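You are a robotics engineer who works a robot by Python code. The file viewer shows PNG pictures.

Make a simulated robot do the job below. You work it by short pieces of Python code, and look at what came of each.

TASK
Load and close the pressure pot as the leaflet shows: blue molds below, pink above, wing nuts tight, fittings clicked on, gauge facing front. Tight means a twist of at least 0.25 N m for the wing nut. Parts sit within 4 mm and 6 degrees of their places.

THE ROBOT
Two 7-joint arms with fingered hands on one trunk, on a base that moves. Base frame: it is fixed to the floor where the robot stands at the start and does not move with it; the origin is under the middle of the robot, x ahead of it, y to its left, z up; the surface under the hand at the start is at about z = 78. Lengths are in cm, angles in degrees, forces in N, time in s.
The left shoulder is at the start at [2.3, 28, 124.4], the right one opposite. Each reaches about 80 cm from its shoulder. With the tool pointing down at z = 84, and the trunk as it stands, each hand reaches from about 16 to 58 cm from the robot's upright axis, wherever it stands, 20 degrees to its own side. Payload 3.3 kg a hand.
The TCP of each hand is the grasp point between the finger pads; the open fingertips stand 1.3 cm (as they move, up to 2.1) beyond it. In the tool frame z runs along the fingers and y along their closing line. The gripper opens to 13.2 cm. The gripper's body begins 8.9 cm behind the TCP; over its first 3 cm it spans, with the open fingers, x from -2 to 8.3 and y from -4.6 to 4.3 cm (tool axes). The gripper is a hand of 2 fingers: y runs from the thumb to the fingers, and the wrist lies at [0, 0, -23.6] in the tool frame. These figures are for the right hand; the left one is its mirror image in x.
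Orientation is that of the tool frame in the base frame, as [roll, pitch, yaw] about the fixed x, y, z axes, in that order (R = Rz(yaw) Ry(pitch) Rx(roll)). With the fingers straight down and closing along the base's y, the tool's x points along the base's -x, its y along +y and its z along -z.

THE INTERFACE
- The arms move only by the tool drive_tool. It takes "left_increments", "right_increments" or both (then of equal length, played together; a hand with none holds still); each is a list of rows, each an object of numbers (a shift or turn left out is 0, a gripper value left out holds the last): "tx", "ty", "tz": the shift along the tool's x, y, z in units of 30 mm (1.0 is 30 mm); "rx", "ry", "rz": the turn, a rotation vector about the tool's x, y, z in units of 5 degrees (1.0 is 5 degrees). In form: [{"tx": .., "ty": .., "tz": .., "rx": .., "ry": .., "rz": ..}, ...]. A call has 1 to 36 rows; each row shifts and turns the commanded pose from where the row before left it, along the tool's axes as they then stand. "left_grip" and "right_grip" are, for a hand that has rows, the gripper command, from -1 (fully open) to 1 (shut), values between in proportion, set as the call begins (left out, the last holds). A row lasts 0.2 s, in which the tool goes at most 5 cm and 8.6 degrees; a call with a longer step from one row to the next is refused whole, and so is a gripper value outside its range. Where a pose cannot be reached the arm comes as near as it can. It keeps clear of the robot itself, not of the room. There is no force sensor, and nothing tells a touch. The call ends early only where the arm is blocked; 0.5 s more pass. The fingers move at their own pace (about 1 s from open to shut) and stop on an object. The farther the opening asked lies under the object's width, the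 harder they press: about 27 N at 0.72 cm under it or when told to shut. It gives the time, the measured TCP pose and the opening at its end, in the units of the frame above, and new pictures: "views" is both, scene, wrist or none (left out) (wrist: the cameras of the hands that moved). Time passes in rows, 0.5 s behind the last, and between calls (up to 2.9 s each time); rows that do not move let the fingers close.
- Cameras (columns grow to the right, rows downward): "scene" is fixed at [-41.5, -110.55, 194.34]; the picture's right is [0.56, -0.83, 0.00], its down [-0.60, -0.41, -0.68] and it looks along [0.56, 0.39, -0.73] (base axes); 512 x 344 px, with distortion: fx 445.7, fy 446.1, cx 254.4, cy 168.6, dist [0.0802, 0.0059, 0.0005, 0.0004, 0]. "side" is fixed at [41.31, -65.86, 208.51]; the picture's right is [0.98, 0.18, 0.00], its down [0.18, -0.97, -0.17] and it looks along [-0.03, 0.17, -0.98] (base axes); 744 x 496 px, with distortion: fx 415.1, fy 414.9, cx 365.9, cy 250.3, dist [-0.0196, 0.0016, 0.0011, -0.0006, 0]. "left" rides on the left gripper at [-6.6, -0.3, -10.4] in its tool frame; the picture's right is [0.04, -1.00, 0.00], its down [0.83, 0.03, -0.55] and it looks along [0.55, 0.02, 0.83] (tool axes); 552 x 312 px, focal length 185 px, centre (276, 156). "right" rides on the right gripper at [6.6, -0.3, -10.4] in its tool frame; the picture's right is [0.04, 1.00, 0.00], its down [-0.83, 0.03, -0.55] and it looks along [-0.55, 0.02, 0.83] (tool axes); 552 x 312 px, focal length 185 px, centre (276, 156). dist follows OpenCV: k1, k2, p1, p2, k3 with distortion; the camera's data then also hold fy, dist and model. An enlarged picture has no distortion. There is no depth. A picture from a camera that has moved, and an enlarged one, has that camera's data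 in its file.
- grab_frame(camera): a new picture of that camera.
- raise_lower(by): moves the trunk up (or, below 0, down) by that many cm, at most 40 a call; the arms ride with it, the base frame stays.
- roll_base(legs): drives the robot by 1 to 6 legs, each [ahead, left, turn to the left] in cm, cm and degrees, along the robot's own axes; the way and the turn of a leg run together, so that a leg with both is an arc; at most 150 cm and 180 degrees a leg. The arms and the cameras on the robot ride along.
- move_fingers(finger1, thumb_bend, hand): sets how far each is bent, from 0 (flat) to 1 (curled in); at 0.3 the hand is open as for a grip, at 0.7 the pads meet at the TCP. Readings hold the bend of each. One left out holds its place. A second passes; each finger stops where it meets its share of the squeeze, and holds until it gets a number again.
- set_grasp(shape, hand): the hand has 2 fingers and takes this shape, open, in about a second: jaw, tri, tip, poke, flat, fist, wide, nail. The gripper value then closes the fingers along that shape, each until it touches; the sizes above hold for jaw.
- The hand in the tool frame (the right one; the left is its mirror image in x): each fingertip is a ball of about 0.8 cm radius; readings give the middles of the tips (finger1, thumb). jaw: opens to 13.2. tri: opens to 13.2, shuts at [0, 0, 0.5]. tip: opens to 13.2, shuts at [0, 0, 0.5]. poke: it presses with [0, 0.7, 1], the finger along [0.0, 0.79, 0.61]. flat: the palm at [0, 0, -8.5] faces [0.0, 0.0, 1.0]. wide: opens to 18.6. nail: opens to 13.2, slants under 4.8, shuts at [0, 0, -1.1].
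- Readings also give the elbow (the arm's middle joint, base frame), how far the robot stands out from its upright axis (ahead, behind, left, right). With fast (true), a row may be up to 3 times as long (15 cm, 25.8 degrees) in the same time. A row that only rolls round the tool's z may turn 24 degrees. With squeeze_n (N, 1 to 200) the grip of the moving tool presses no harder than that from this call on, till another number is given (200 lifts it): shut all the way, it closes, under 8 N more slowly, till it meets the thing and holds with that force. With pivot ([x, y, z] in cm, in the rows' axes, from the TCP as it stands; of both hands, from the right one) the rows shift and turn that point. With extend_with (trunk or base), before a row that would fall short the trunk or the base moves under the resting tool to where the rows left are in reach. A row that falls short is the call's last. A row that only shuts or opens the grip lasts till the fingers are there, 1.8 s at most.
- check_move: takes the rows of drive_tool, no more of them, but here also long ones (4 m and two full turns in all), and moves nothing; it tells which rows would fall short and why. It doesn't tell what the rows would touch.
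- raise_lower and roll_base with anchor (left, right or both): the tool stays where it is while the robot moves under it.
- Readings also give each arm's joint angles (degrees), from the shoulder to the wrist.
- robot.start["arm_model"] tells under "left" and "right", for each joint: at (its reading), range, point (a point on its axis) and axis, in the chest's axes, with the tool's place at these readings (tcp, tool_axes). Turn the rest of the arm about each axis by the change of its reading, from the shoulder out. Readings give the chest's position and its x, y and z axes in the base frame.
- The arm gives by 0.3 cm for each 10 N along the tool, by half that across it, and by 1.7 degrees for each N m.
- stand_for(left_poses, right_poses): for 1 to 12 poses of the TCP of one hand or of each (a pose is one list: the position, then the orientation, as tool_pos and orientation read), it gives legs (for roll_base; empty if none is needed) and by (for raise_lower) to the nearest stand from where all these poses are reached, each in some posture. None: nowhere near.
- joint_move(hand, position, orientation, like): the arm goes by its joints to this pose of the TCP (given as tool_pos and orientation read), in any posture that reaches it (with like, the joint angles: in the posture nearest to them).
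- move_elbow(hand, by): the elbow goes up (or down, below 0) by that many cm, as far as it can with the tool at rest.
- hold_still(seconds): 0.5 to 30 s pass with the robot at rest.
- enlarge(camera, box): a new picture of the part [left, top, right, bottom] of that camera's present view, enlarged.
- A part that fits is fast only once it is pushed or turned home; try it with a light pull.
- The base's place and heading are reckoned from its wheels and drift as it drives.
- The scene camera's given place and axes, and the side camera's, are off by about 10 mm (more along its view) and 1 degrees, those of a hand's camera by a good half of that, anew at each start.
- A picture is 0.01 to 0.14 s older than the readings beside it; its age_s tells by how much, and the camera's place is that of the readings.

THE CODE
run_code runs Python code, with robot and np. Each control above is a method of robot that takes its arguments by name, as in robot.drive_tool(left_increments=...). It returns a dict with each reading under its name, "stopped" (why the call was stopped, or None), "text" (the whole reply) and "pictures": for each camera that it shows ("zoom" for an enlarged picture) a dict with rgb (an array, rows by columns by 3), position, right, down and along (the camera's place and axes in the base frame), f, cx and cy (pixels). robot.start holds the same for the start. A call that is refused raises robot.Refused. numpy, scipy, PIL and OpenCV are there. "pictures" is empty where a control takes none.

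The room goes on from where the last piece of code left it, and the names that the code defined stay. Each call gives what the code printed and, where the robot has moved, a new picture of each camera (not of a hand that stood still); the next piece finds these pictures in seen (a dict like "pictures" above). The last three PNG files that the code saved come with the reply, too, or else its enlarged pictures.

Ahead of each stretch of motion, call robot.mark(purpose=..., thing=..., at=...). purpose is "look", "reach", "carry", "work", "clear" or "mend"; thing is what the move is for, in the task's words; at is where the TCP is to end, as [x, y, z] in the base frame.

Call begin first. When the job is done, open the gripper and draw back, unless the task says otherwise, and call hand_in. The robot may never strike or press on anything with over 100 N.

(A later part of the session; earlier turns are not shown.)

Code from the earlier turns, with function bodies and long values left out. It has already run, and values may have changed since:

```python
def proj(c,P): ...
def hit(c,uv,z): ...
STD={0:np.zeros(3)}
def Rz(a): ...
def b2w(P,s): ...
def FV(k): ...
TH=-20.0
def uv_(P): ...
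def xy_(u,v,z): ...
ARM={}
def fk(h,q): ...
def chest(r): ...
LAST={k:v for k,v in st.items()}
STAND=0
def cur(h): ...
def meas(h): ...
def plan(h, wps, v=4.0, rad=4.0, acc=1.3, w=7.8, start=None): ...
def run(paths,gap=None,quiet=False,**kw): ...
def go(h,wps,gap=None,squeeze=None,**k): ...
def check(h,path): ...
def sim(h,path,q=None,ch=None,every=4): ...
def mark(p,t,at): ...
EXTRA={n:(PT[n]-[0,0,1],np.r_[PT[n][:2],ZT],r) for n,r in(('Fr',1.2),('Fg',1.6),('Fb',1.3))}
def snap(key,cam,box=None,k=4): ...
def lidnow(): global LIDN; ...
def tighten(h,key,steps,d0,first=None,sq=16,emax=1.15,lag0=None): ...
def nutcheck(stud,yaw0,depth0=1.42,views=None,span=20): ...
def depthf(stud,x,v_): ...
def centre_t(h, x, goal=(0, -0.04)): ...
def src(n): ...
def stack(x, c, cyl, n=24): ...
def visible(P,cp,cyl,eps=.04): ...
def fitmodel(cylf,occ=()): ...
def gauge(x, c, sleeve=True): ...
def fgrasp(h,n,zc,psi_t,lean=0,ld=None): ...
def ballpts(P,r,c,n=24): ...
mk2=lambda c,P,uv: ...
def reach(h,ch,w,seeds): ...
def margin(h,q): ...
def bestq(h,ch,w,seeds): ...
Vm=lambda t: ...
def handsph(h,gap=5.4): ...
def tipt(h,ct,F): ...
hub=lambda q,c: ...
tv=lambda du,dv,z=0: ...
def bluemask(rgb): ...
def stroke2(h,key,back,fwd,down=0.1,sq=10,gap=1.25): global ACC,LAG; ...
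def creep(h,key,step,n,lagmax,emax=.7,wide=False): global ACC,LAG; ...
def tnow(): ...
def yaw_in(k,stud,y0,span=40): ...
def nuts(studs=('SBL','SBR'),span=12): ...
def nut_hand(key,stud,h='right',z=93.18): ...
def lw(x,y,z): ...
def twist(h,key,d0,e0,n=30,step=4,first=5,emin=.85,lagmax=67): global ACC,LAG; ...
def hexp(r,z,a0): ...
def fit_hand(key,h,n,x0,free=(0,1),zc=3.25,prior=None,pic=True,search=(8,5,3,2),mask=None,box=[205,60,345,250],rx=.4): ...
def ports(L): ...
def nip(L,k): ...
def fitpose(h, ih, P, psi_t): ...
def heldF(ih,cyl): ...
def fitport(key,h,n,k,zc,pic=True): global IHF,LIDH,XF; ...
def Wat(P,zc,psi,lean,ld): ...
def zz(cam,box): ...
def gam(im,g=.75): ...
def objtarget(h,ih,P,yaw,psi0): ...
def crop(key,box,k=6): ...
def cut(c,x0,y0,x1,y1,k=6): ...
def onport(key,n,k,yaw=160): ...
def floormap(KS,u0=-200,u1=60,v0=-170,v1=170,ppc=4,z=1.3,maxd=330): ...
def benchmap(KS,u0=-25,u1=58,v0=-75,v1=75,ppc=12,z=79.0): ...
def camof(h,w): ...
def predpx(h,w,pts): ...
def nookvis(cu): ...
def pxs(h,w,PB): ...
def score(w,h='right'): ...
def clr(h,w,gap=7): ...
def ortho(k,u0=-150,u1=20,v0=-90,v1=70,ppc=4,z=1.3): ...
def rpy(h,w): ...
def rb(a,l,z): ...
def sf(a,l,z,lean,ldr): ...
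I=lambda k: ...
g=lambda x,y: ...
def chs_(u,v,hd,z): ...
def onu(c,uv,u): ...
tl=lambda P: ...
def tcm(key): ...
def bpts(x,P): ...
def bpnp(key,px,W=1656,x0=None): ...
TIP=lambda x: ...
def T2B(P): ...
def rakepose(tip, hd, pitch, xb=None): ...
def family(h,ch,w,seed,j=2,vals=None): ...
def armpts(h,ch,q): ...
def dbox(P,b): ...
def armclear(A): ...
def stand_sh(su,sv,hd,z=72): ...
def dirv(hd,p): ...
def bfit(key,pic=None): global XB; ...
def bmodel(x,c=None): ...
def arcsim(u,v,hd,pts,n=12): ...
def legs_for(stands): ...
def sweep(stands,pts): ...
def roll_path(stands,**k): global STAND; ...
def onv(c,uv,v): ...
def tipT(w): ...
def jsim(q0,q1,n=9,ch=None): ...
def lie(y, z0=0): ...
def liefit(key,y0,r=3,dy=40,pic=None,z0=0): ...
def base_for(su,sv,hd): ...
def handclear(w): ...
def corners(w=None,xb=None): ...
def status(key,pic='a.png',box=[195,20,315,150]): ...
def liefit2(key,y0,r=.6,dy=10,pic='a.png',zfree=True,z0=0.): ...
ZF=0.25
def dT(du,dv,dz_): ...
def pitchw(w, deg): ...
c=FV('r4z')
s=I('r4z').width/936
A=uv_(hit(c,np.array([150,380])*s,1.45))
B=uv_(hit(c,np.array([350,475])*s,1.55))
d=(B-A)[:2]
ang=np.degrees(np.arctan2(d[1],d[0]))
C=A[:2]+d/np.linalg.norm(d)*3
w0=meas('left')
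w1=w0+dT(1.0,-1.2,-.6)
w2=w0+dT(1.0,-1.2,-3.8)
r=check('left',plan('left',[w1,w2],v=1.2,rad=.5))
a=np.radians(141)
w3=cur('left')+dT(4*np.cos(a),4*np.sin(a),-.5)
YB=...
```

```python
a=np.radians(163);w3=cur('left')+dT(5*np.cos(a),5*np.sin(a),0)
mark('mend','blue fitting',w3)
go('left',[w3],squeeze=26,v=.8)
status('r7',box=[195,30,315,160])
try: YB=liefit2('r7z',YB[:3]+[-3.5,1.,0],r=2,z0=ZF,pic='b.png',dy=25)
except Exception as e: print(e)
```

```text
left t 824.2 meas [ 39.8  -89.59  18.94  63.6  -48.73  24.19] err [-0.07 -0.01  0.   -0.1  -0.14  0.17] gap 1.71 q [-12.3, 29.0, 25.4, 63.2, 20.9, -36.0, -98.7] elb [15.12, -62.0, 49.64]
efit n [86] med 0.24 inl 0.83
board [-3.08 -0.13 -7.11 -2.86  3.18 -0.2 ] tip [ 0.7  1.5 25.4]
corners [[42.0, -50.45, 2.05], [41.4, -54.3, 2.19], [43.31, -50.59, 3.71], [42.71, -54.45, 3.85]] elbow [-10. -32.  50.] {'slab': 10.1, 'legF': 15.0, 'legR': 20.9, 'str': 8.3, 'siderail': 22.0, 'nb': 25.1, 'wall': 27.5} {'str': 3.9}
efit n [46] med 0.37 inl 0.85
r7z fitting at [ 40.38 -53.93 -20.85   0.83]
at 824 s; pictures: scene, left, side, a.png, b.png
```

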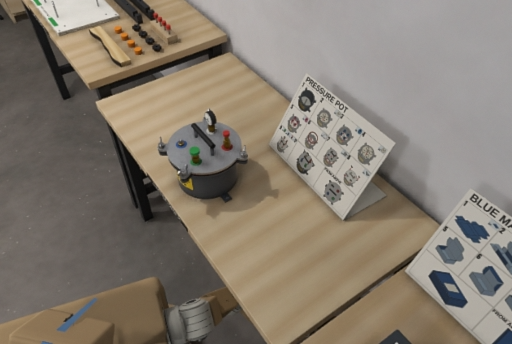

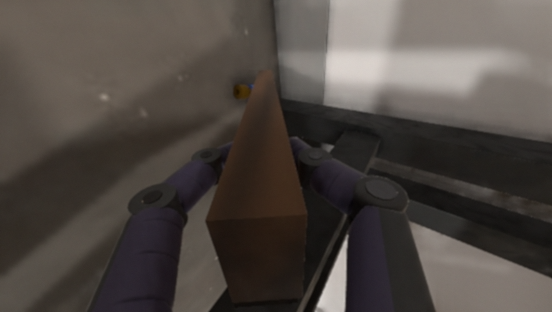

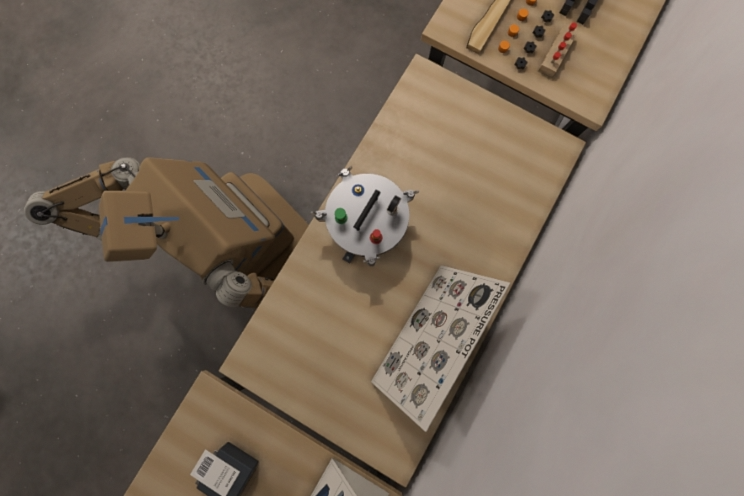

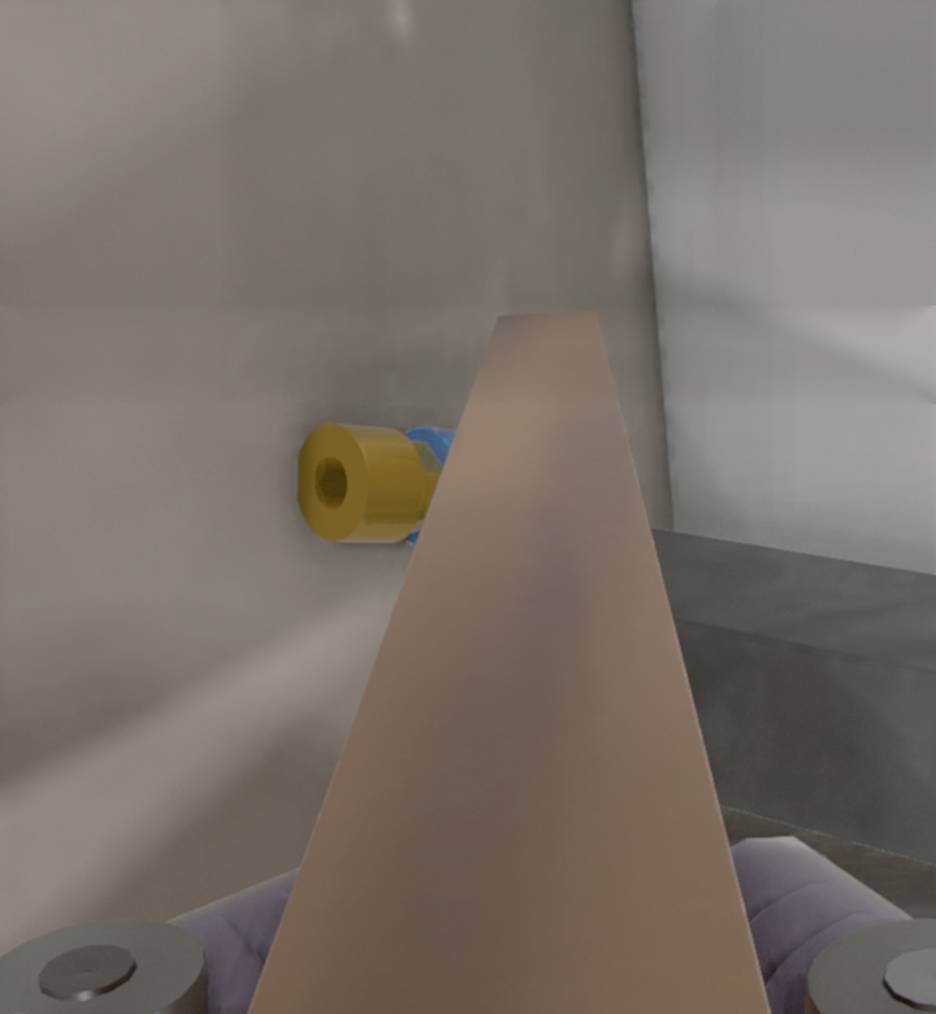

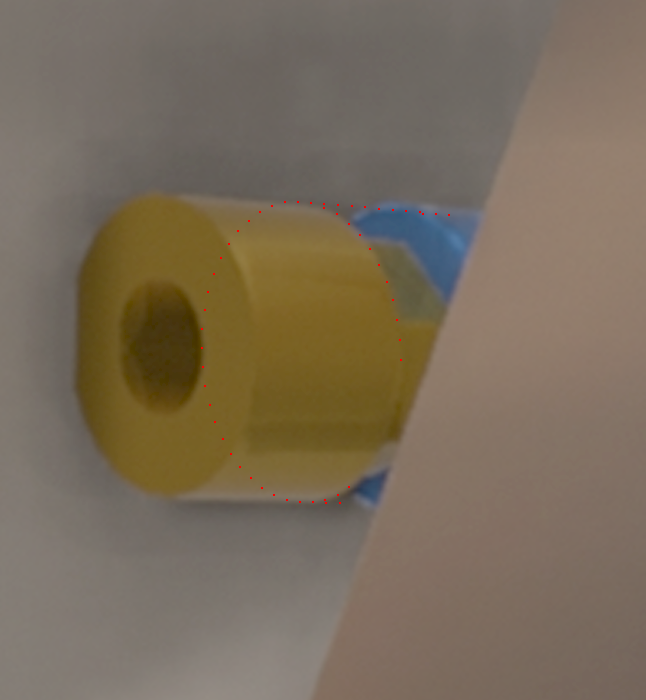

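```python
a=np.radians(168);w3=cur('left')+dT(12*np.cos(a),12*np.sin(a),0)
p=plan('left',[w3],v=1.3,acc=.6);r=check('left',p);assert 'every row' in r['text'];sim('left',p,every=20)
mark('mend','blue fitting',w3)
run({'left':p},squeeze_n=26)
status('r8',box=[195,30,315,160])
try: YB=liefit2('r8z',np.r_[corners()[1][:2]+[-1.9,.8],-14],r=1.4,z0=.1,pic='b.png',dy=20)
except Exception as e: print(e)
print(LAST['text'])
```

```text
check 11 every row is in reach
left fingertips at the last pose, as now bent (base frame): [[29.1, -82.9, 17.2], [30.7, -83.7, 19.9]]
0 [ 39.4 -89.3  18.9  63.7 -48.6  24. ] [-13.  28.  25.  65.  22. -37. -99.] 0.0 elbow [ 15. -62.  50.]
10 [ 29.7 -83.2  18.9  63.7 -48.6  24. ] [ -18.   19.   10.   86.   50.  -46. -112.] 0.01 elbow [ 14. -56.  49.]
left t 826.7 meas [ 29.63 -83.36  18.95  63.7  -48.68  24.06] err [-0.07 -0.13  0.01  0.   -0.09  0.04] gap 1.72 q [-18.6, 19.0, 10.4, 86.1, 48.9, -45.9, -112.3] elb [13.13, -55.54, 49.67]
efit n [85] med 0.49 inl 0.79
board [-2.89 -0.18 -7.16 -2.97  1.98 -0.34] tip [ 0.2  1.5 25.4]
corners [[30.32, -47.55, 2.03], [29.79, -51.41, 2.13], [31.63, -47.68, 3.68], [31.11, -51.55, 3.78]] elbow [-13. -27.  50.] {'slab': 10.6, 'legF': 11.7, 'legR': 32.9, 'str': 10.8, 'siderail': 22.6, 'nb': 25.2, 'wall': 39.4} {}
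efit n [103] med 0.66 inl 0.66
r8z fitting at [ 28.13 -50.76 -21.17  -0.12]
time_s: 826.7
left_tool_pos: [29.63, -83.36, 18.95]
left_orientation: [-125.7, 0.0, -116.3]
left_finger_gap: 1.72
left_shape: jaw
left_bend: [0.65, 0.65]
left_fingertips: [[0.02, 1.72, 0.5], [0.02, -1.47, 0.37]]
left_joint angles: [-18.6, 19.0, 10.4, 86.1, 48.9, -45.9, -112.3]
left_elbow: [13.13, -55.54, 49.67]
right_tool_pos: [-73.53, -50.54, 37.67]
right_orientation: [177.6, -33.3, -155.4]
right_finger_gap: 7.02
right_shape: jaw
right_bend: [0.49, 0.49]
right_fingertips: [[-0.03, 4.33, 0.63], [-0.01, -4.46, 0.45]]
right_joint angles: [129.1, 20.4, -141.0, 143.7, -84.1, -42.5, -22.0]
right_elbow: [-73.32, -47.42, 75.95]
left joints allow a turn about the tool's z of: [250.0, -110.0]
trunk travel left (down, up): [-0.2, 75.9]
robot x, y, heading: [-21.29, -38.07, -126.2]
stands out: [45.3, 30.6, 69.9, 43.6]
chest position: [-26.41, -45.61, 71.92]
chest axes: [[-0.5337, -0.7282, -0.4299], [0.8068, -0.5908, -0.0008], [-0.2534, -0.3473, 0.9029]]
at 827 s; pictures: scene, left, side, a.png, b.png
```

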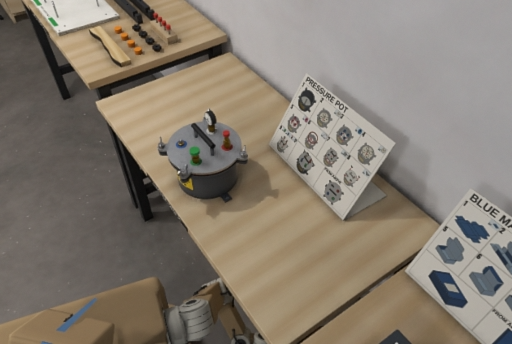

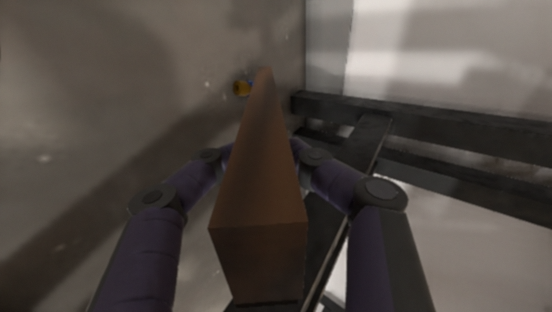

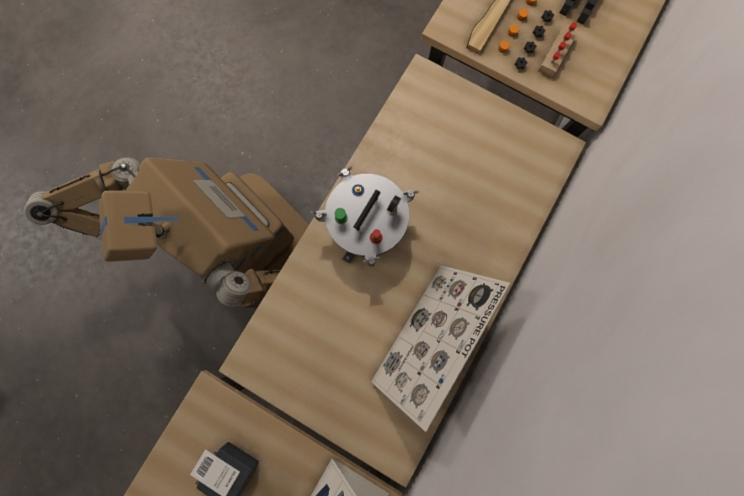

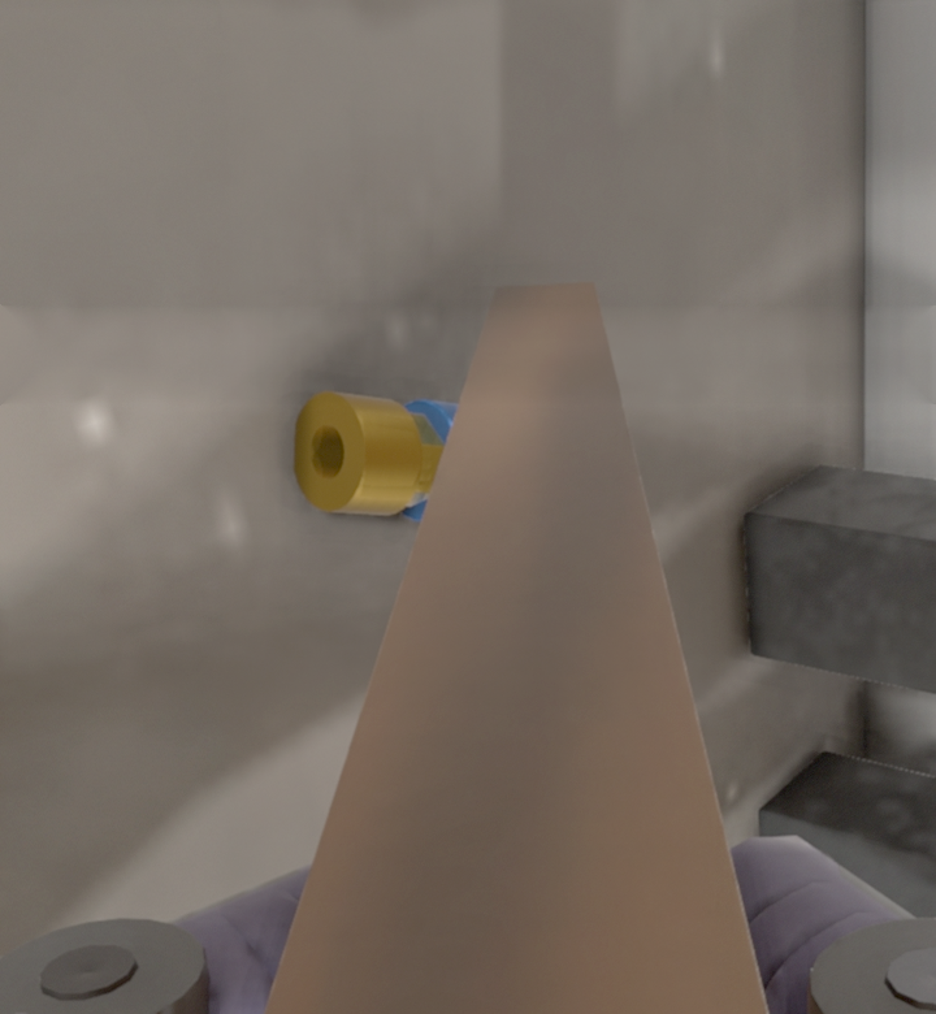

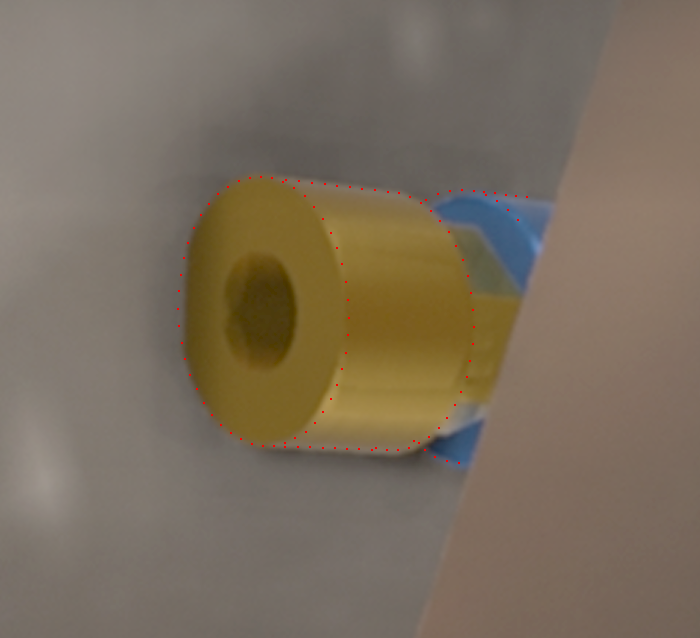

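```python
print(EXTRA)
snap('s8','side',None,2);c=FV('s8')
P=[xy_(u,v,0) for u in range(-200,-19,20) for v in range(-100,121,20)]
im=gam(I('s8'),.7);from PIL import ImageDraw
d=ImageDraw.Draw(im)
for u in range(-200,-19,20):
  for v in range(-100,121,20):
    q=proj(c,np.array([xy_(u,v,0)]))[0];d.ellipse([q[0]-2,q[1]-2,q[0]+2,q[1]+2],fill='red');d.text((q[0]+3,q[1]),f'{u},{v}',fill='yellow')
im.save('a.png')
```

```text
{'handle': (array([ 33.88507505, -41.9925468 ,  97.68      ]), array([ 38.12911316, -30.3414464 ,  97.68      ]), 0.9), 'nutBL': (array([ 47.37135784, -28.27462828,  94.39339795]), array([ 47.37135784, -28.27462828,  94.49339795]), 2.6), 'nutFR': (array([ 22.53314456, -39.00566085,  94.40137558]), array([ 22.53314456, -39.00566085,  94.50137558]), 2.6), 'nutBR': (array([ 39.60259803, -49.5018571 ,  94.39339923]), array([ 39.60259803, -49.5018571 ,  94.49339923]), 2.6), 'nutFL': (array([ 27.55432262, -25.25113597,  94.37022592]), array([ 27.55432262, -25.25113597,  94.47022592]), 2.6), 'Fr': (array([ 39.70838925, -42.7091967 ,  95.12635213]), array([ 39.70838925, -42.7091967 ,  98.72635213]), 1.3), 'Fg': (array([ 28.57926351, -38.86343257,  94.97336146]), array([ 28.57926351, -38.86343257,  97.57336146]), 1.7), 'Fw': (array([ 43.05879215, -33.77467638,  96.04555751]), array([ 43.05879215, -33.77467638,  98.94555751]), 2.4), 'nbedge': (array([43.25622738, 30.41734264, 84.3       ]), array([103.39655511,   8.52805347,  84.3       ]), 2.2), 'nbfront': (array([44.66576631, 29.90431243, 84.3       ]), array([63.4768742 , 81.58740657, 84.3       ]), 2.2), 'dark': (array([50.29632059, 31.04749159, 87.        ]), array([60.55692489, 59.23827021, 87.        ]), 2), 'light': (array([60.25706237, 27.42207807, 87.        ]), array([70.51766667, 55.61285669, 87.        ]),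 2.5)}
at 827 s; pictures: a.png
```

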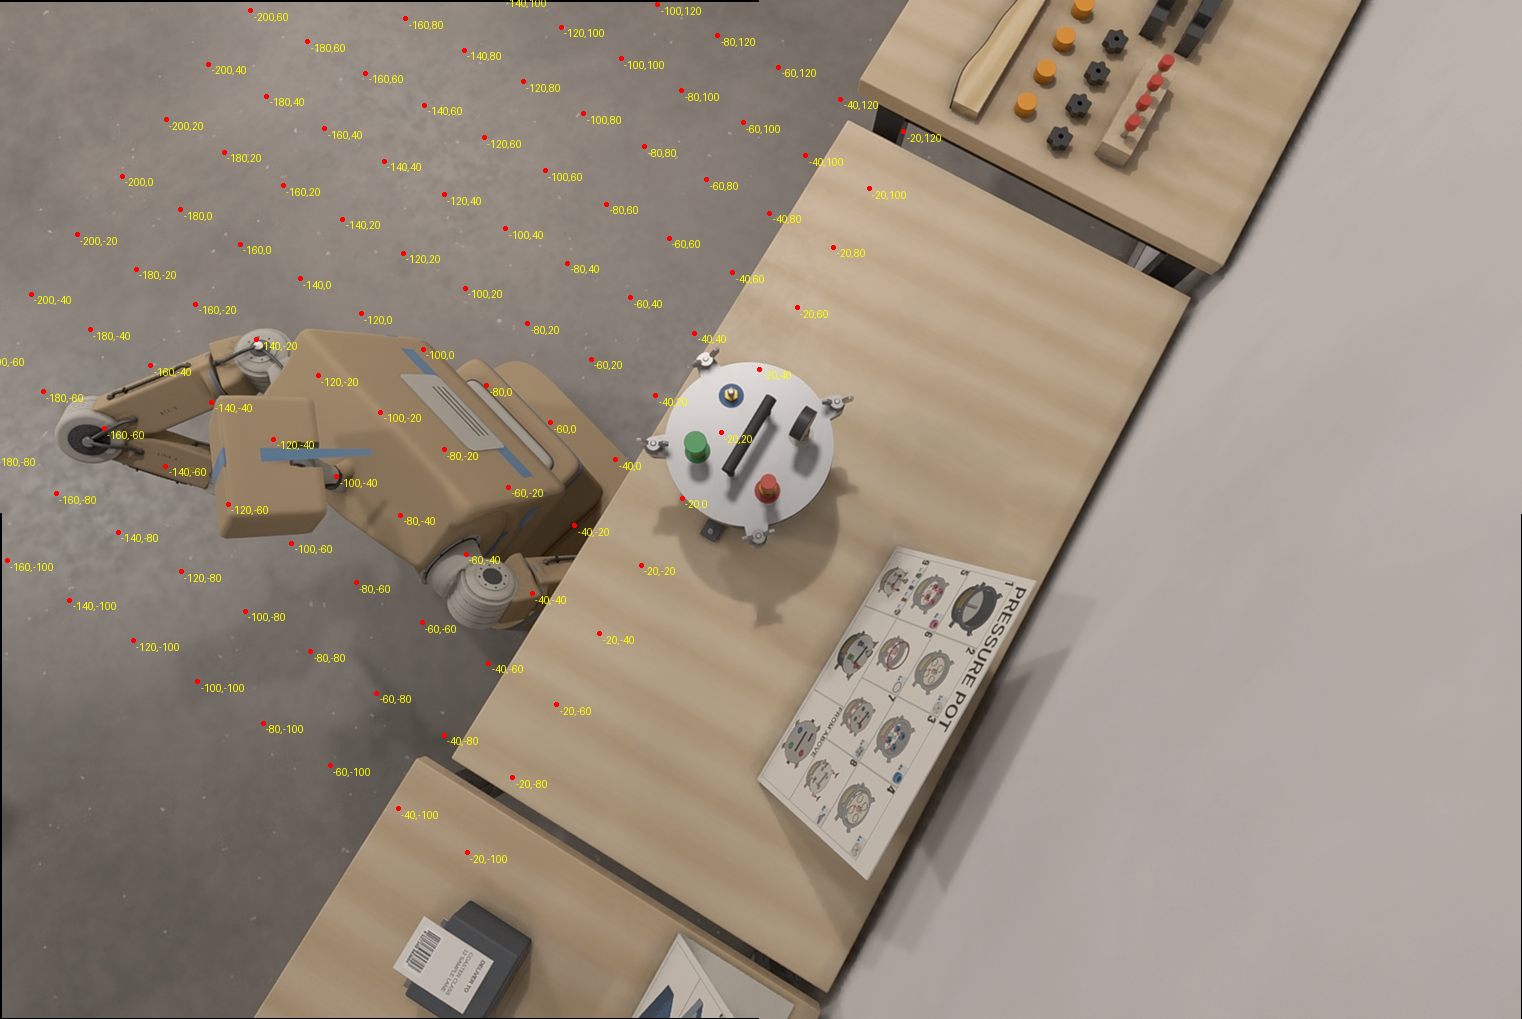

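```python
a=np.radians(166);B0=uv_(b2w(np.r_[LAST['robot x, y, heading'][:2],0],STAND));hd=LAST['robot x, y, heading'][2]+STD[STAND][2]-TH;print(B0,hd)
mark('mend','blue fitting',cur('left')+dT(20*np.cos(a),20*np.sin(a),0))
t0=LAST['time_s']
roll_path([(B0[0]+20*np.cos(a),B0[1]+20*np.sin(a),hd)]);print(LAST['time_s']-t0)
status('r9',box=[195,30,315,160])
try: YB=liefit2('r9z',np.r_[corners()[1][:2]+[-1.7,.7],-18],r=1.2,z0=0,pic='b.png',dy=15)
except Exception as e: print(e)
```

```text
[-52.23968197 -22.01807455   0.        ] -106.21680031940363
legs [[0.77, -19.99, 0.0]]
None [-37.27, -27.27, -126.3] base at [-70.9 -17.3   0. ] heading -106.3
left t 828.4 meas [ 13.25 -72.05  19.07  63.65 -48.62  23.95] err [0. 0. 0. 0. 0. 0.] gap 1.71 q [-18.8, 19.1, 10.6, 86.3, 48.7, -46.1, -112.3] elb [-3.01, -44.57, 49.8]
right t 828.4 meas [ -89.81  -39.27   37.7  -156.25   31.38   11.39] err [0. 0. 0. 0. 0. 0.] gap 7.02 q [129.2, 20.4, -141.0, 143.8, -84.1, -42.5, -22.0] elb [-89.66, -36.18, 75.88]
1.6999999999999318
efit n [86] med 0.26 inl 0.87
board [-2.86 -0.2  -7.19 -3.28  1.91 -0.37] tip [ 0.2  1.6 25.4]
corners [[10.9, -42.46, 2.02], [10.39, -46.32, 2.12], [12.23, -42.6, 3.67], [11.71, -46.46, 3.76]] elbow [-33. -22.  50.] {'slab': 26.6, 'legF': 14.4, 'legR': 52.6, 'str': 15.6, 'siderail': 40.0, 'nb': 38.7, 'wall': 58.5} {}
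efit n [106] med 0.28 inl 0.93
r9z fitting at [  8.72 -45.72 -21.38  -0.03]
at 828 s; pictures: scene, right, left, side, a.png, b.png
```

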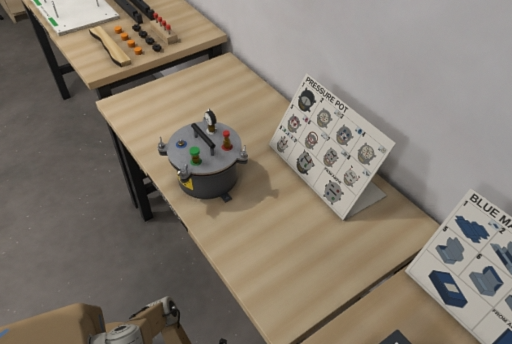

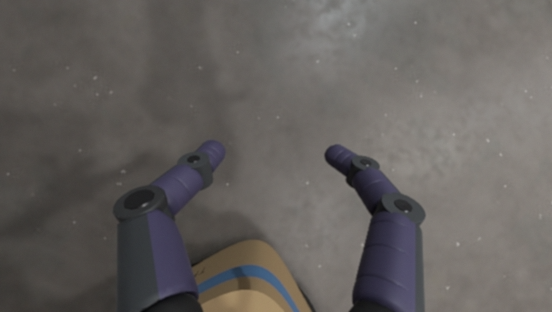

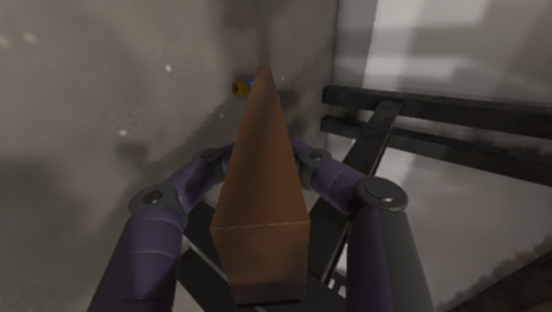

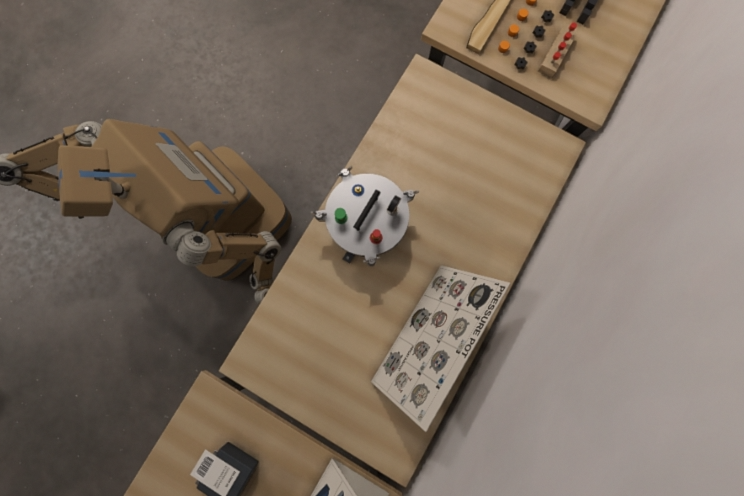

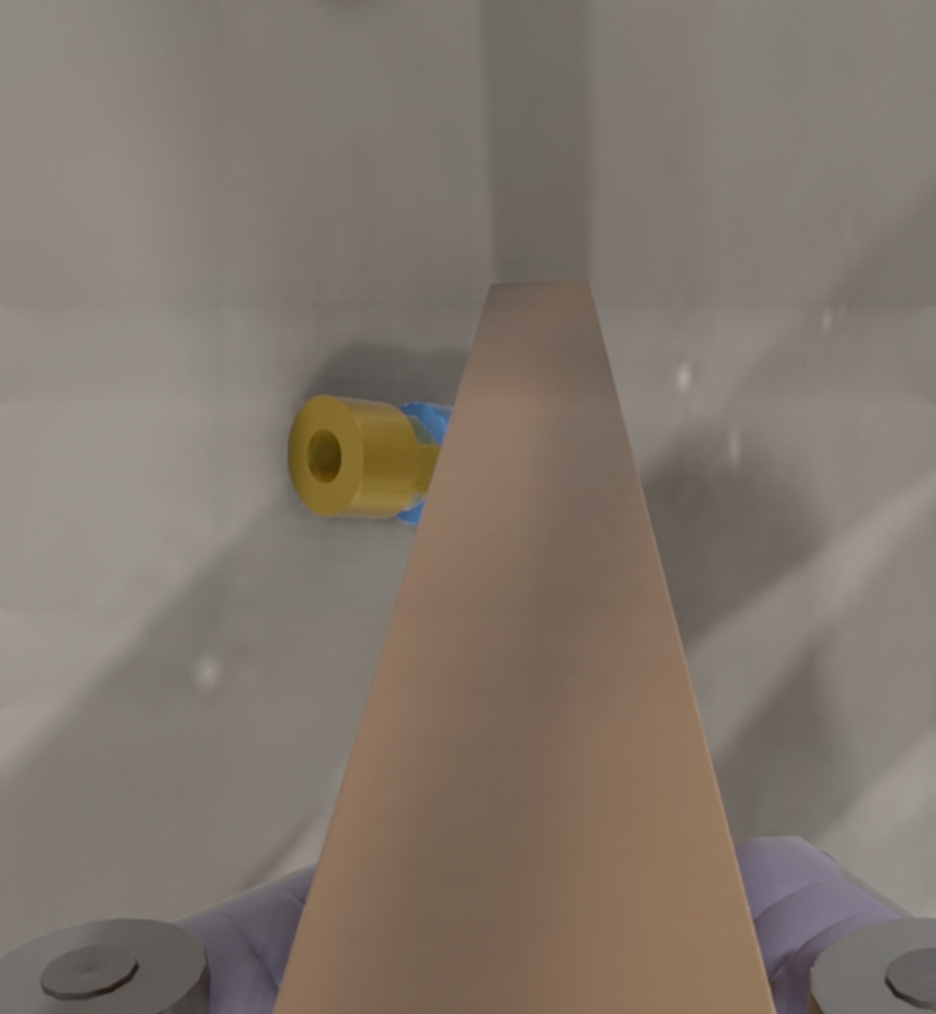

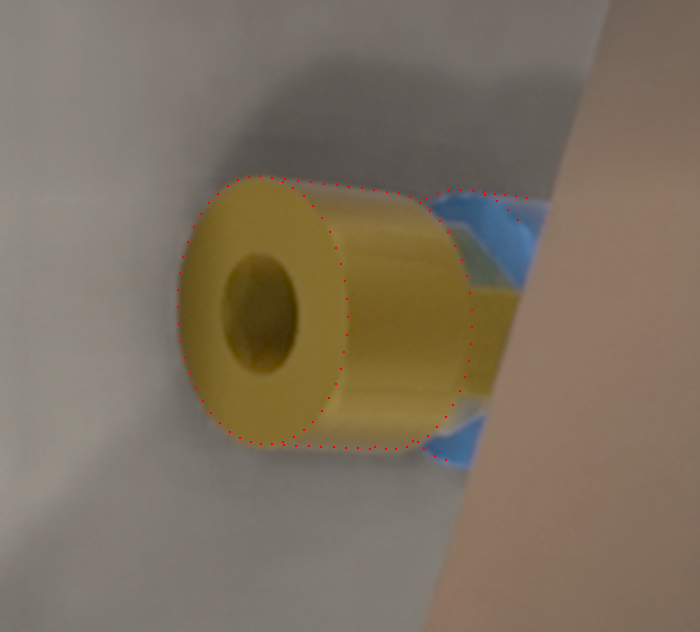

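```python
print(ARM['right']['lo'],ARM['right']['hi'])
x,y,h=LAST['robot x, y, heading'];cp,cR=chest(LAST);CHL=(Rz(-h)@(cp-[x,y,0]),Rz(-h)@cR);print(CHL)
print((CHL[0]+fk('right',np.array(LAST['right_joint angles']))[2]@CHL[1].T).round(1))
print(robot.start['stands out'] if 'stands out' in robot.start else None)
```

```text
[ -66.  -23. -147.    2.  -84. -115. -172.] [170. 147. 147. 144.  84. 115. 172.]
(array([ 9.13457332, -0.1888657 , 71.92      ]), array([[ 0.90288864, -0.00099383,  0.42991503],
       [ 0.0003995 ,  0.99997935,  0.00138395],
       [-0.4299    , -0.0011    ,  0.9029    ]]))
[[ 10.6 -21.4  71.4]
 [ 10.6 -28.   71.4]
 [ 18.6 -31.   73.4]
 [ 38.3 -36.4  76. ]
 [ 30.8 -23.2  63. ]
 [ 29.7 -27.9  57.8]
 [ 32.2 -29.6  53.2]]
[44.3, 28.0, 33.9, 51.2]
at 828 s; pictures: none, as the robot has not moved
```

```python
def wr(x,y,z,psi,lean): return np.array([x,y,z,psi,lean*np.cos(np.radians(psi)),lean*np.sin(np.radians(psi))])
seeds=[[20,15,0,30,0,0,0],[0,20,-40,50,0,20,60],[30,20,40,50,0,-20,-60],[10,20,0,40,40,-30,100]]
for hd in(0,17,40):
  for (x,y) in[(5,-42),(15,-40),(15,-45),(25,-40)]:
    o=[]
    for lean in(15,25,35,45):
        q=bestq('right',CHL,wr(x,y,1.3,-21-hd,lean),seeds);o.append((lean,None if q is None else q.round(0).astype(int).tolist()))
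    print(hd,x,y,o)
```

```text
0 5 -42 [(15, [-5, 23, 7, 61, -40, -39, 137]), (25, [7, 24, 10, 46, -48, -46, 134]), (35, [16, 10, 37, 39, -9, -72, 79]), (45, None)]
0 15 -40 [(15, [9, 19, 10, 58, -43, -52, 136]), (25, [21, 20, 12, 39, -45, -58, 130]), (35, [35, 13, 29, 20, 0, -69, 78]), (45, None)]
0 15 -45 [(15, [14, 26, 8, 46, -46, -44, 135]), (25, [24, 13, 36, 39, -11, -69, 81]), (35, None), (45, None)]
0 25 -40 [(15, [28, 18, 8, 40, -38, -56, 129]), (25, [46, 14, 25, 12, 0, -61, 82]), (35, None), (45, None)]
17 5 -42 [(15, [-4, 23, 13, 57, -44, -35, 150]), (25, [9, 26, 13, 36, -52, -38, 145]), (35, [21, 14, 51, 28, -8, -70, 80]), (45, None)]
17 15 -40 [(15, [9, 19, 16, 55, -46, -49, 148]), (25, [23, 22, 18, 32, -49, -52, 140]), (35, None), (45, None)]
17 15 -45 [(15, [15, 26, 13, 42, -48, -41, 146]), (25, [27, 14, 48, 32, -9, -69, 85]), (35, None), (45, None)]
17 25 -40 [(15, [28, 18, 15, 38, -40, -54, 140]), (25, None), (35, None), (45, None)]
40 5 -42 [(15, [-4, 22, 19, 52, -47, -29, 165]), (25, [33, 12, 99, 31, 44, -55, 19]), (35, None), (45, None)]
40 15 -40 [(15, [8, 18, 23, 53, -49, -44, 165]), (25, [24, 3, 63, 46, -5, -74, 92]), (35, None), (45, None)]
40 15 -45 [(15, [14, 26, 20, 37, -50, -37, 161]), (25, [29, 17, 64, 26, -5, -67, 90]), (35, None), (45, None)]
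40 25 -40 [(15, [26, 18, 23, 38, -42, -52, 157]), (25, [43, 17, 52, 13, 0, -62, 98]), (35, None), (45, None)]
at 828 s; pictures: none, as the robot has not moved
```

```python
def baseT(): 
    B=uv_(b2w(np.r_[LAST['robot x, y, heading'][:2],0],STAND));return np.r_[B[:2],LAST['robot x, y, heading'][2]+STD[STAND][2]-TH]
a=np.radians(166);B0=baseT();D=58
mark('mend','blue fitting',cur('left')+dT(D*np.cos(a),D*np.sin(a),0))
t0=LAST['time_s']
roll_path([(B0[0]+D*np.cos(a),B0[1]+D*np.sin(a),B0[2])]);print(LAST['time_s']-t0)
status('r10',box=[195,30,315,160])
try: YB=liefit2('r10z',np.r_[corners()[1][:2]+[-1.7,.7],-18],r=1.2,z0=0,pic='b.png',dy=15)
except Exception as e: print(e)
```

```text
legs [[2.34, -57.95, 0.0]]
None [-85.73, 5.62, -125.8] base at [-127.7   -3.     0. ] heading -105.8
left t 831.8 meas [-34.57 -39.32  18.91  64.   -48.71  23.76] err [0. 0. 0. 0. 0. 0.] gap 1.73 q [-18.8, 19.1, 10.6, 86.3, 48.7, -46.1, -112.3] elb [-50.9, -12.01, 49.77]
right t 831.8 meas [-137.97   -7.22   37.63 -155.62   31.31   11.86] err [0. 0. 0. 0. 0. 0.] gap 7.02 q [129.1, 20.4, -141.0, 143.8, -84.1, -42.5, -22.0] elb [-137.86, -4.6, 75.83]
3.3999999999999773
efit n [85] med 0.28 inl 0.86
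board [-2.97 -0.24 -7.12 -3.28  2.74 -0.09] tip [ 0.5  1.6 25.4]
corners [[-45.2, -28.33, 1.85], [-45.76, -32.19, 1.97], [-43.87, -28.47, 3.5], [-44.43, -32.33, 3.62]] elbow [-89.  -7.  50.] {'slab': 72.7, 'legF': 59.0, 'legR': 110.7, 'str': 60.2, 'siderail': 76.4, 'nb': 80.2, 'wall': 114.8} {}
efit n [99] med 0.23 inl 0.87
r10z fitting at [-47.6  -31.78 -11.29  -0.02]
at 832 s; pictures: scene, right, left, side, a.png, b.png
```

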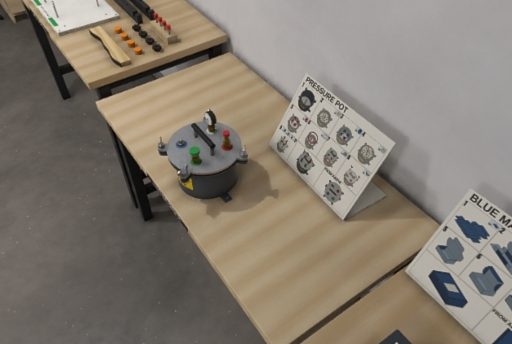

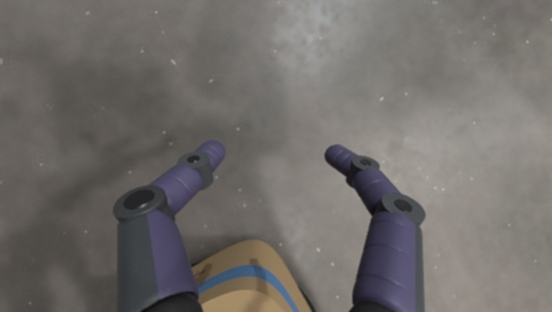

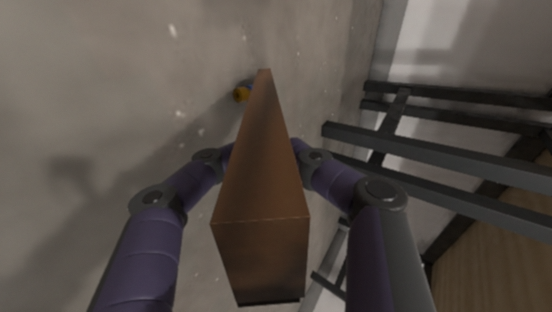

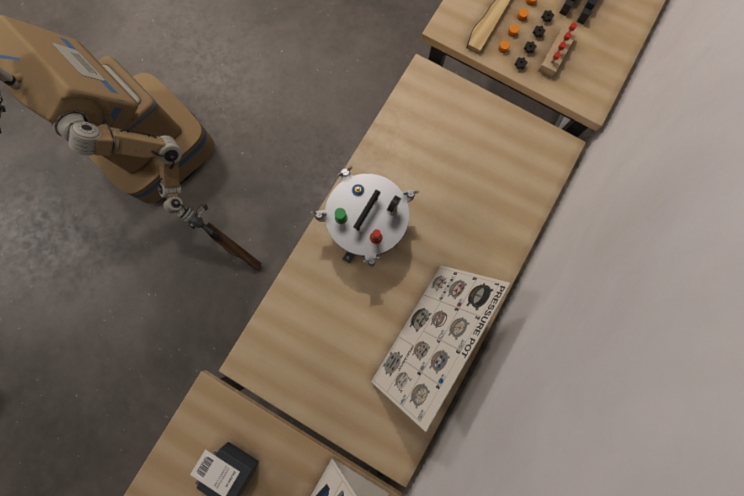

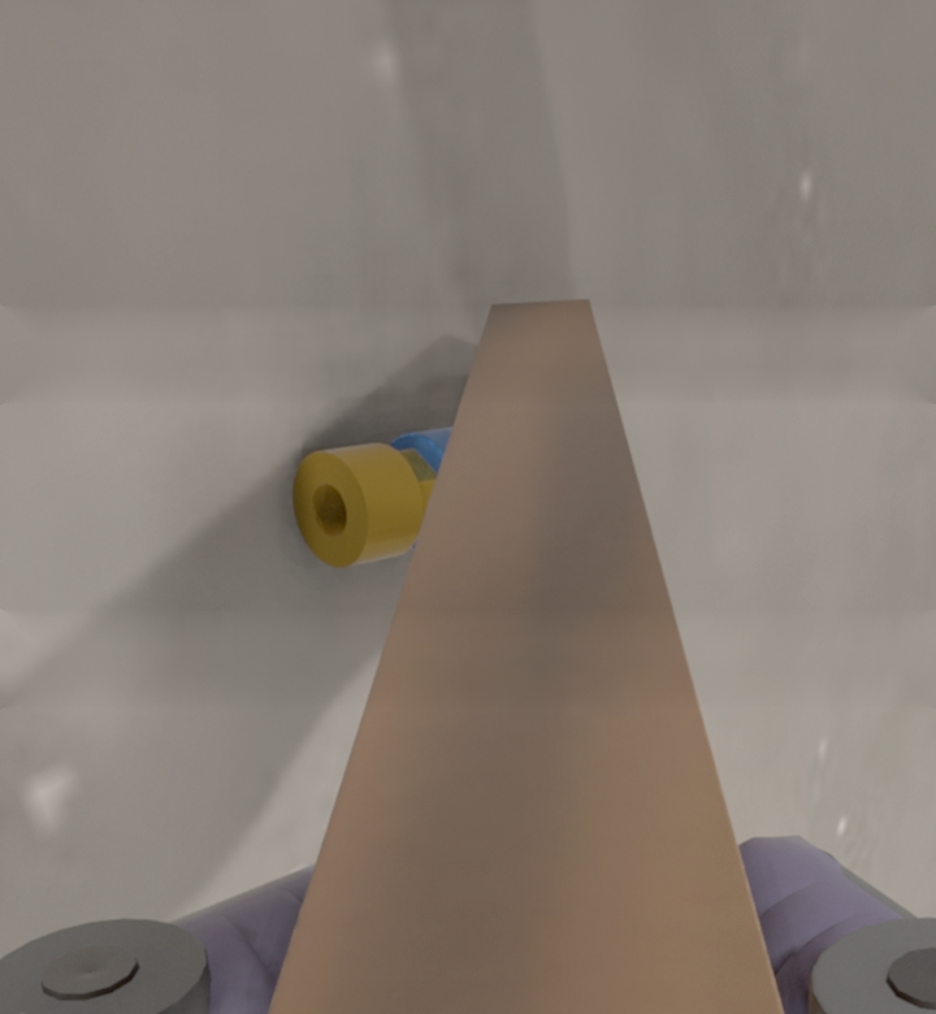

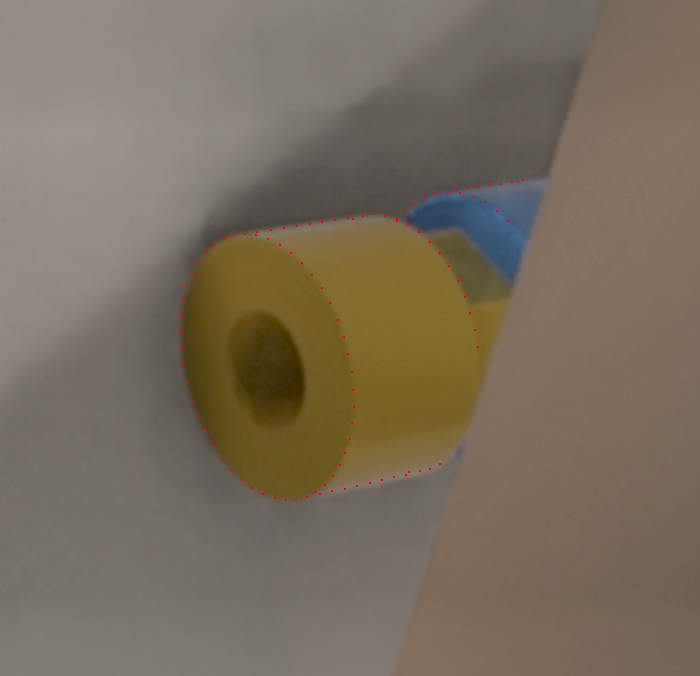

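```python
def rf(x,y,z,psi,lean=0,ld=None):   # robot frame -> base frame waypoint
    X,Y,H=LAST['robot x, y, heading'];ld=psi if ld is None else ld;a=np.radians(ld+H);return np.r_[np.array([X,Y,0])+Rz(H)@[x,y,z],psi+H,lean*np.cos(a),lean*np.sin(a)]
def torf(w):
    X,Y,H=LAST['robot x, y, heading'];return np.r_[Rz(-H)@(w[:3]-[X,Y,0]),w[3]-H,np.hypot(w[4],w[5]),np.degrees(np.arctan2(w[5],w[4]))-H]
w0=cur('left');print(torf(w0).round(1))
a=np.radians(-8);w1=w0+dT(2.2*np.cos(a),2.2*np.sin(a),2.4);w2=w1+dT(0,0,5)
w3=rf(24,62,42,170,80,260)
w3[3]=w0[3]+(w3[3]-w0[3]+180)%360-180
p=plan('left',[(w1,.7),(w2,2),w3],v=4,rad=1.5)
r=check('left',p);sim('left',p,every=4);print(corners(w3).round(1))
```

```text
[  6.5  67.8  18.9 189.8  54.2 279.8]
check 15 left hand would fall short: row 13, 14, 15 (row 13: joint 6 at its end (1 is at the shoulder); short by 2.2 cm and 3.0 degrees; another posture of the arm reaches the last pose; with extend_with the robot looks for a place from which the rows are in reach)
left fingertips at the last pose, as now bent (base frame): [[-49.4, -50.1, 40.3], [-49.0, -50.5, 43.5]]
0 [-34.2 -39.5  19.3  64.  -48.7  23.8] [ -19.   20.   11.   86.   48.  -46. -112.] 0.0 elbow [-51. -12.  50.]
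4 [-32.6 -40.3  22.4  64.  -48.7  23.8] [ -23.   22.   16.   93.   45.  -50. -112.] 0.0 elbow [-49. -12.  52.]
8 [-37.7 -43.3  31.1  58.  -50.9  34. ] [ -24.   26.    5.  112.   79.  -52. -142.] 0.01 elbow [-48. -13.  52.]
11 [-45.4 -47.8  38.2  49.  -54.1  49.3] [ -14.   14.    5.  123.   82.  -29. -168.] 1.11 elbow [-54. -11.  48.]
12 [-47.6 -49.   40.2  46.4 -55.   53.6] [ -14.   14.    2.  123.   82.  -23. -168.] 2.04 elbow [-54. -11.  48.]
13 [-48.9 -49.8  41.5  44.9 -55.5  56.2] [ -13.   15.    0.  123.   82.  -19. -168.] 2.62 elbow [-54. -12.  47.]
14 [-49.5 -50.1  42.   44.2 -55.8  57.4] [ -13.   15.   -0.  123.   82.  -18. -168.] 2.87 elbow [-54. -12.  47.]
[[-51.9 -52.4  34.9]
 [-53.7 -55.8  35. ]
 [-51.4 -52.6  37. ]
 [-53.3 -56.   37. ]]
at 832 s; pictures: scene, side
```

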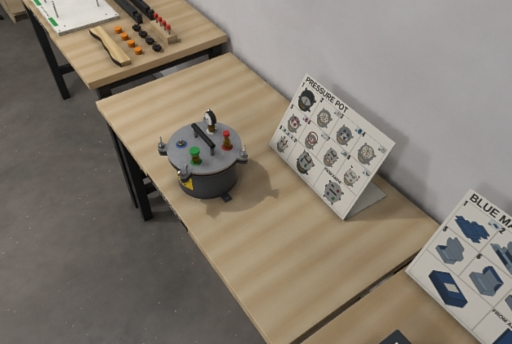

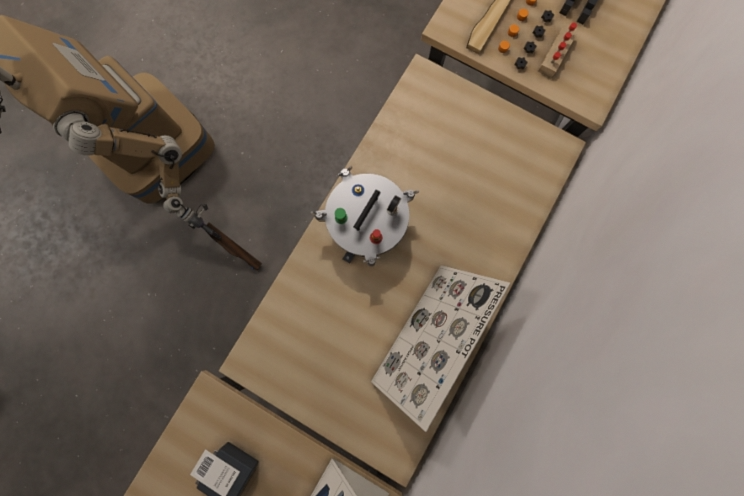

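```python
ch=chest(LAST);q0=np.array(LAST['left_joint angles'])
for tgt in[(42,60,41,159,90,249),(38,62,38,159,80,249),(30,72,36,170,75,260),(20,78,32,180,70,270),(10,76,28,189,60,279)]:
    w=rf(*tgt);w[3]=w0[3]+(w[3]-w0[3]+180)%360-180
    print(tgt);F=family('left',ch,w,[q0,[20,20,0,100,0,0,-90]],vals=np.arange(-60,61,20.))
    print([f.round(0).astype(int).tolist() for f in F])
    p=plan('left',[(w1,.7),(w2,2),w],v=4,rad=1.5);q=sim('left',p,every=0);print('sim',q.round(0))
```

```text
(42, 60, 41, 159, 90, 249)
[[20, 6, 0, 97, 70, -6, -180], [23, -10, 20, 101, 48, 3, -189], [30, -22, 40, 103, 26, 8, -199]]
sim [  21.   18.  -16.   93.   84.  -14. -172.]
(38, 62, 38, 159, 80, 249)
[[44, 66, -60, 108, -50, -113, -6], [12, 12, 0, 105, 71, -21, -178], [16, -5, 20, 108, 49, -13, -186], [24, -19, 40, 109, 29, -8, -195]]
sim [  13.   23.  -13.  102.   84.  -28. -172.]
(30, 72, 36, 170, 75, 260)
[[5, 31, 0, 96, 76, -42, -157], [9, 14, 20, 99, 59, -30, -169], [19, -1, 40, 102, 41, -22, -181], [31, -11, 60, 103, 23, -17, -193]]
sim [   4.   34.   -4.   95.   79.  -45. -155.]
(20, 78, 32, 180, 70, 270)
[[20, 83, -60, 92, -27, -79, 1], [0, 82, -40, 93, -12, -80, -13], [-13, 61, -20, 87, 59, -71, -93], [-10, 43, 0, 86, 63, -56, -122], [-3, 26, 20, 88, 56, -42, -142], [8, 11, 40, 90, 43, -30, -160], [21, 1, 60, 92, 29, -23, -176]]
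sim [  -8.   37.    7.   87.   61.  -51. -129.]
(10, 76, 28, 189, 60, 279)
[[9, 84, -60, 94, -34, -68, 22], [-9, 84, -40, 94, -31, -69, 17], [-27, 81, -20, 95, -26, -70, 9], [-41, 69, 0, 96, 1, -72, -26], [-21, 29, 20, 92, 46, -55, -117], [-7, 12, 40, 93, 40, -44, -143], [9, 1, 60, 94, 30, -36, -163]]
sim [ -21.   29.   20.   92.   46.  -55. -116.]
at 832 s; pictures: none, as the robot has not moved
```

```python
w3=rf(17,75,31,182,64,272);w3[3]=w0[3]+(w3[3]-w0[3]+180)%360-180
p=plan('left',[(w1,.6),(w2,1.8),w3],v=3.5,rad=1.5)
r=check('left',p);assert 'every row' in r['text'];print(corners(w3).round(1))
mark('mend','board (borrowed as a rake)',w3)
run({'left':p},squeeze_n=26)
status('r11',box=[150,20,330,200])
snap('s11','side',[220,230,300,300],6);gam(I('s11'),.7).save('b.png')
```

```text
check 13 every row is in reach
left fingertips at the last pose, as now bent (base frame): [[-35.1, -51.7, 29.3], [-34.0, -52.5, 32.2]]
[[-38.8 -43.6  17.4]
 [-39.9 -47.3  17.5]
 [-37.8 -43.8  19.3]
 [-38.9 -47.6  19.4]]
left t 834.9 meas [-34.78 -51.86  31.14  56.04 -52.99  35.54] err [ 0.06  0.18  0.14 -0.16  0.2  -0.06] gap 1.79 q [-16.7, 35.3, 9.8, 97.3, 62.1, -57.1, -129.1] elb [-47.12, -18.83, 52.02]
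efit n [73] med 0.71 inl 0.66
board [ -3.18  -1.3   -6.97 -11.44   3.49  -0.42] tip [ 0.8  5.1 24.9]
corners [[-40.98, -43.11, 14.62], [-42.09, -46.85, 14.76], [-39.72, -43.43, 16.29], [-40.84, -47.16, 16.44]] elbow [-83. -13.  52.] {'slab': 61.0, 'legF': 50.1, 'legR': 103.9, 'str': 51.3, 'siderail': 62.2, 'nb': 64.3, 'wall': 110.6} {}
at 835 s; pictures: scene, left, side, a.png, b.png
```

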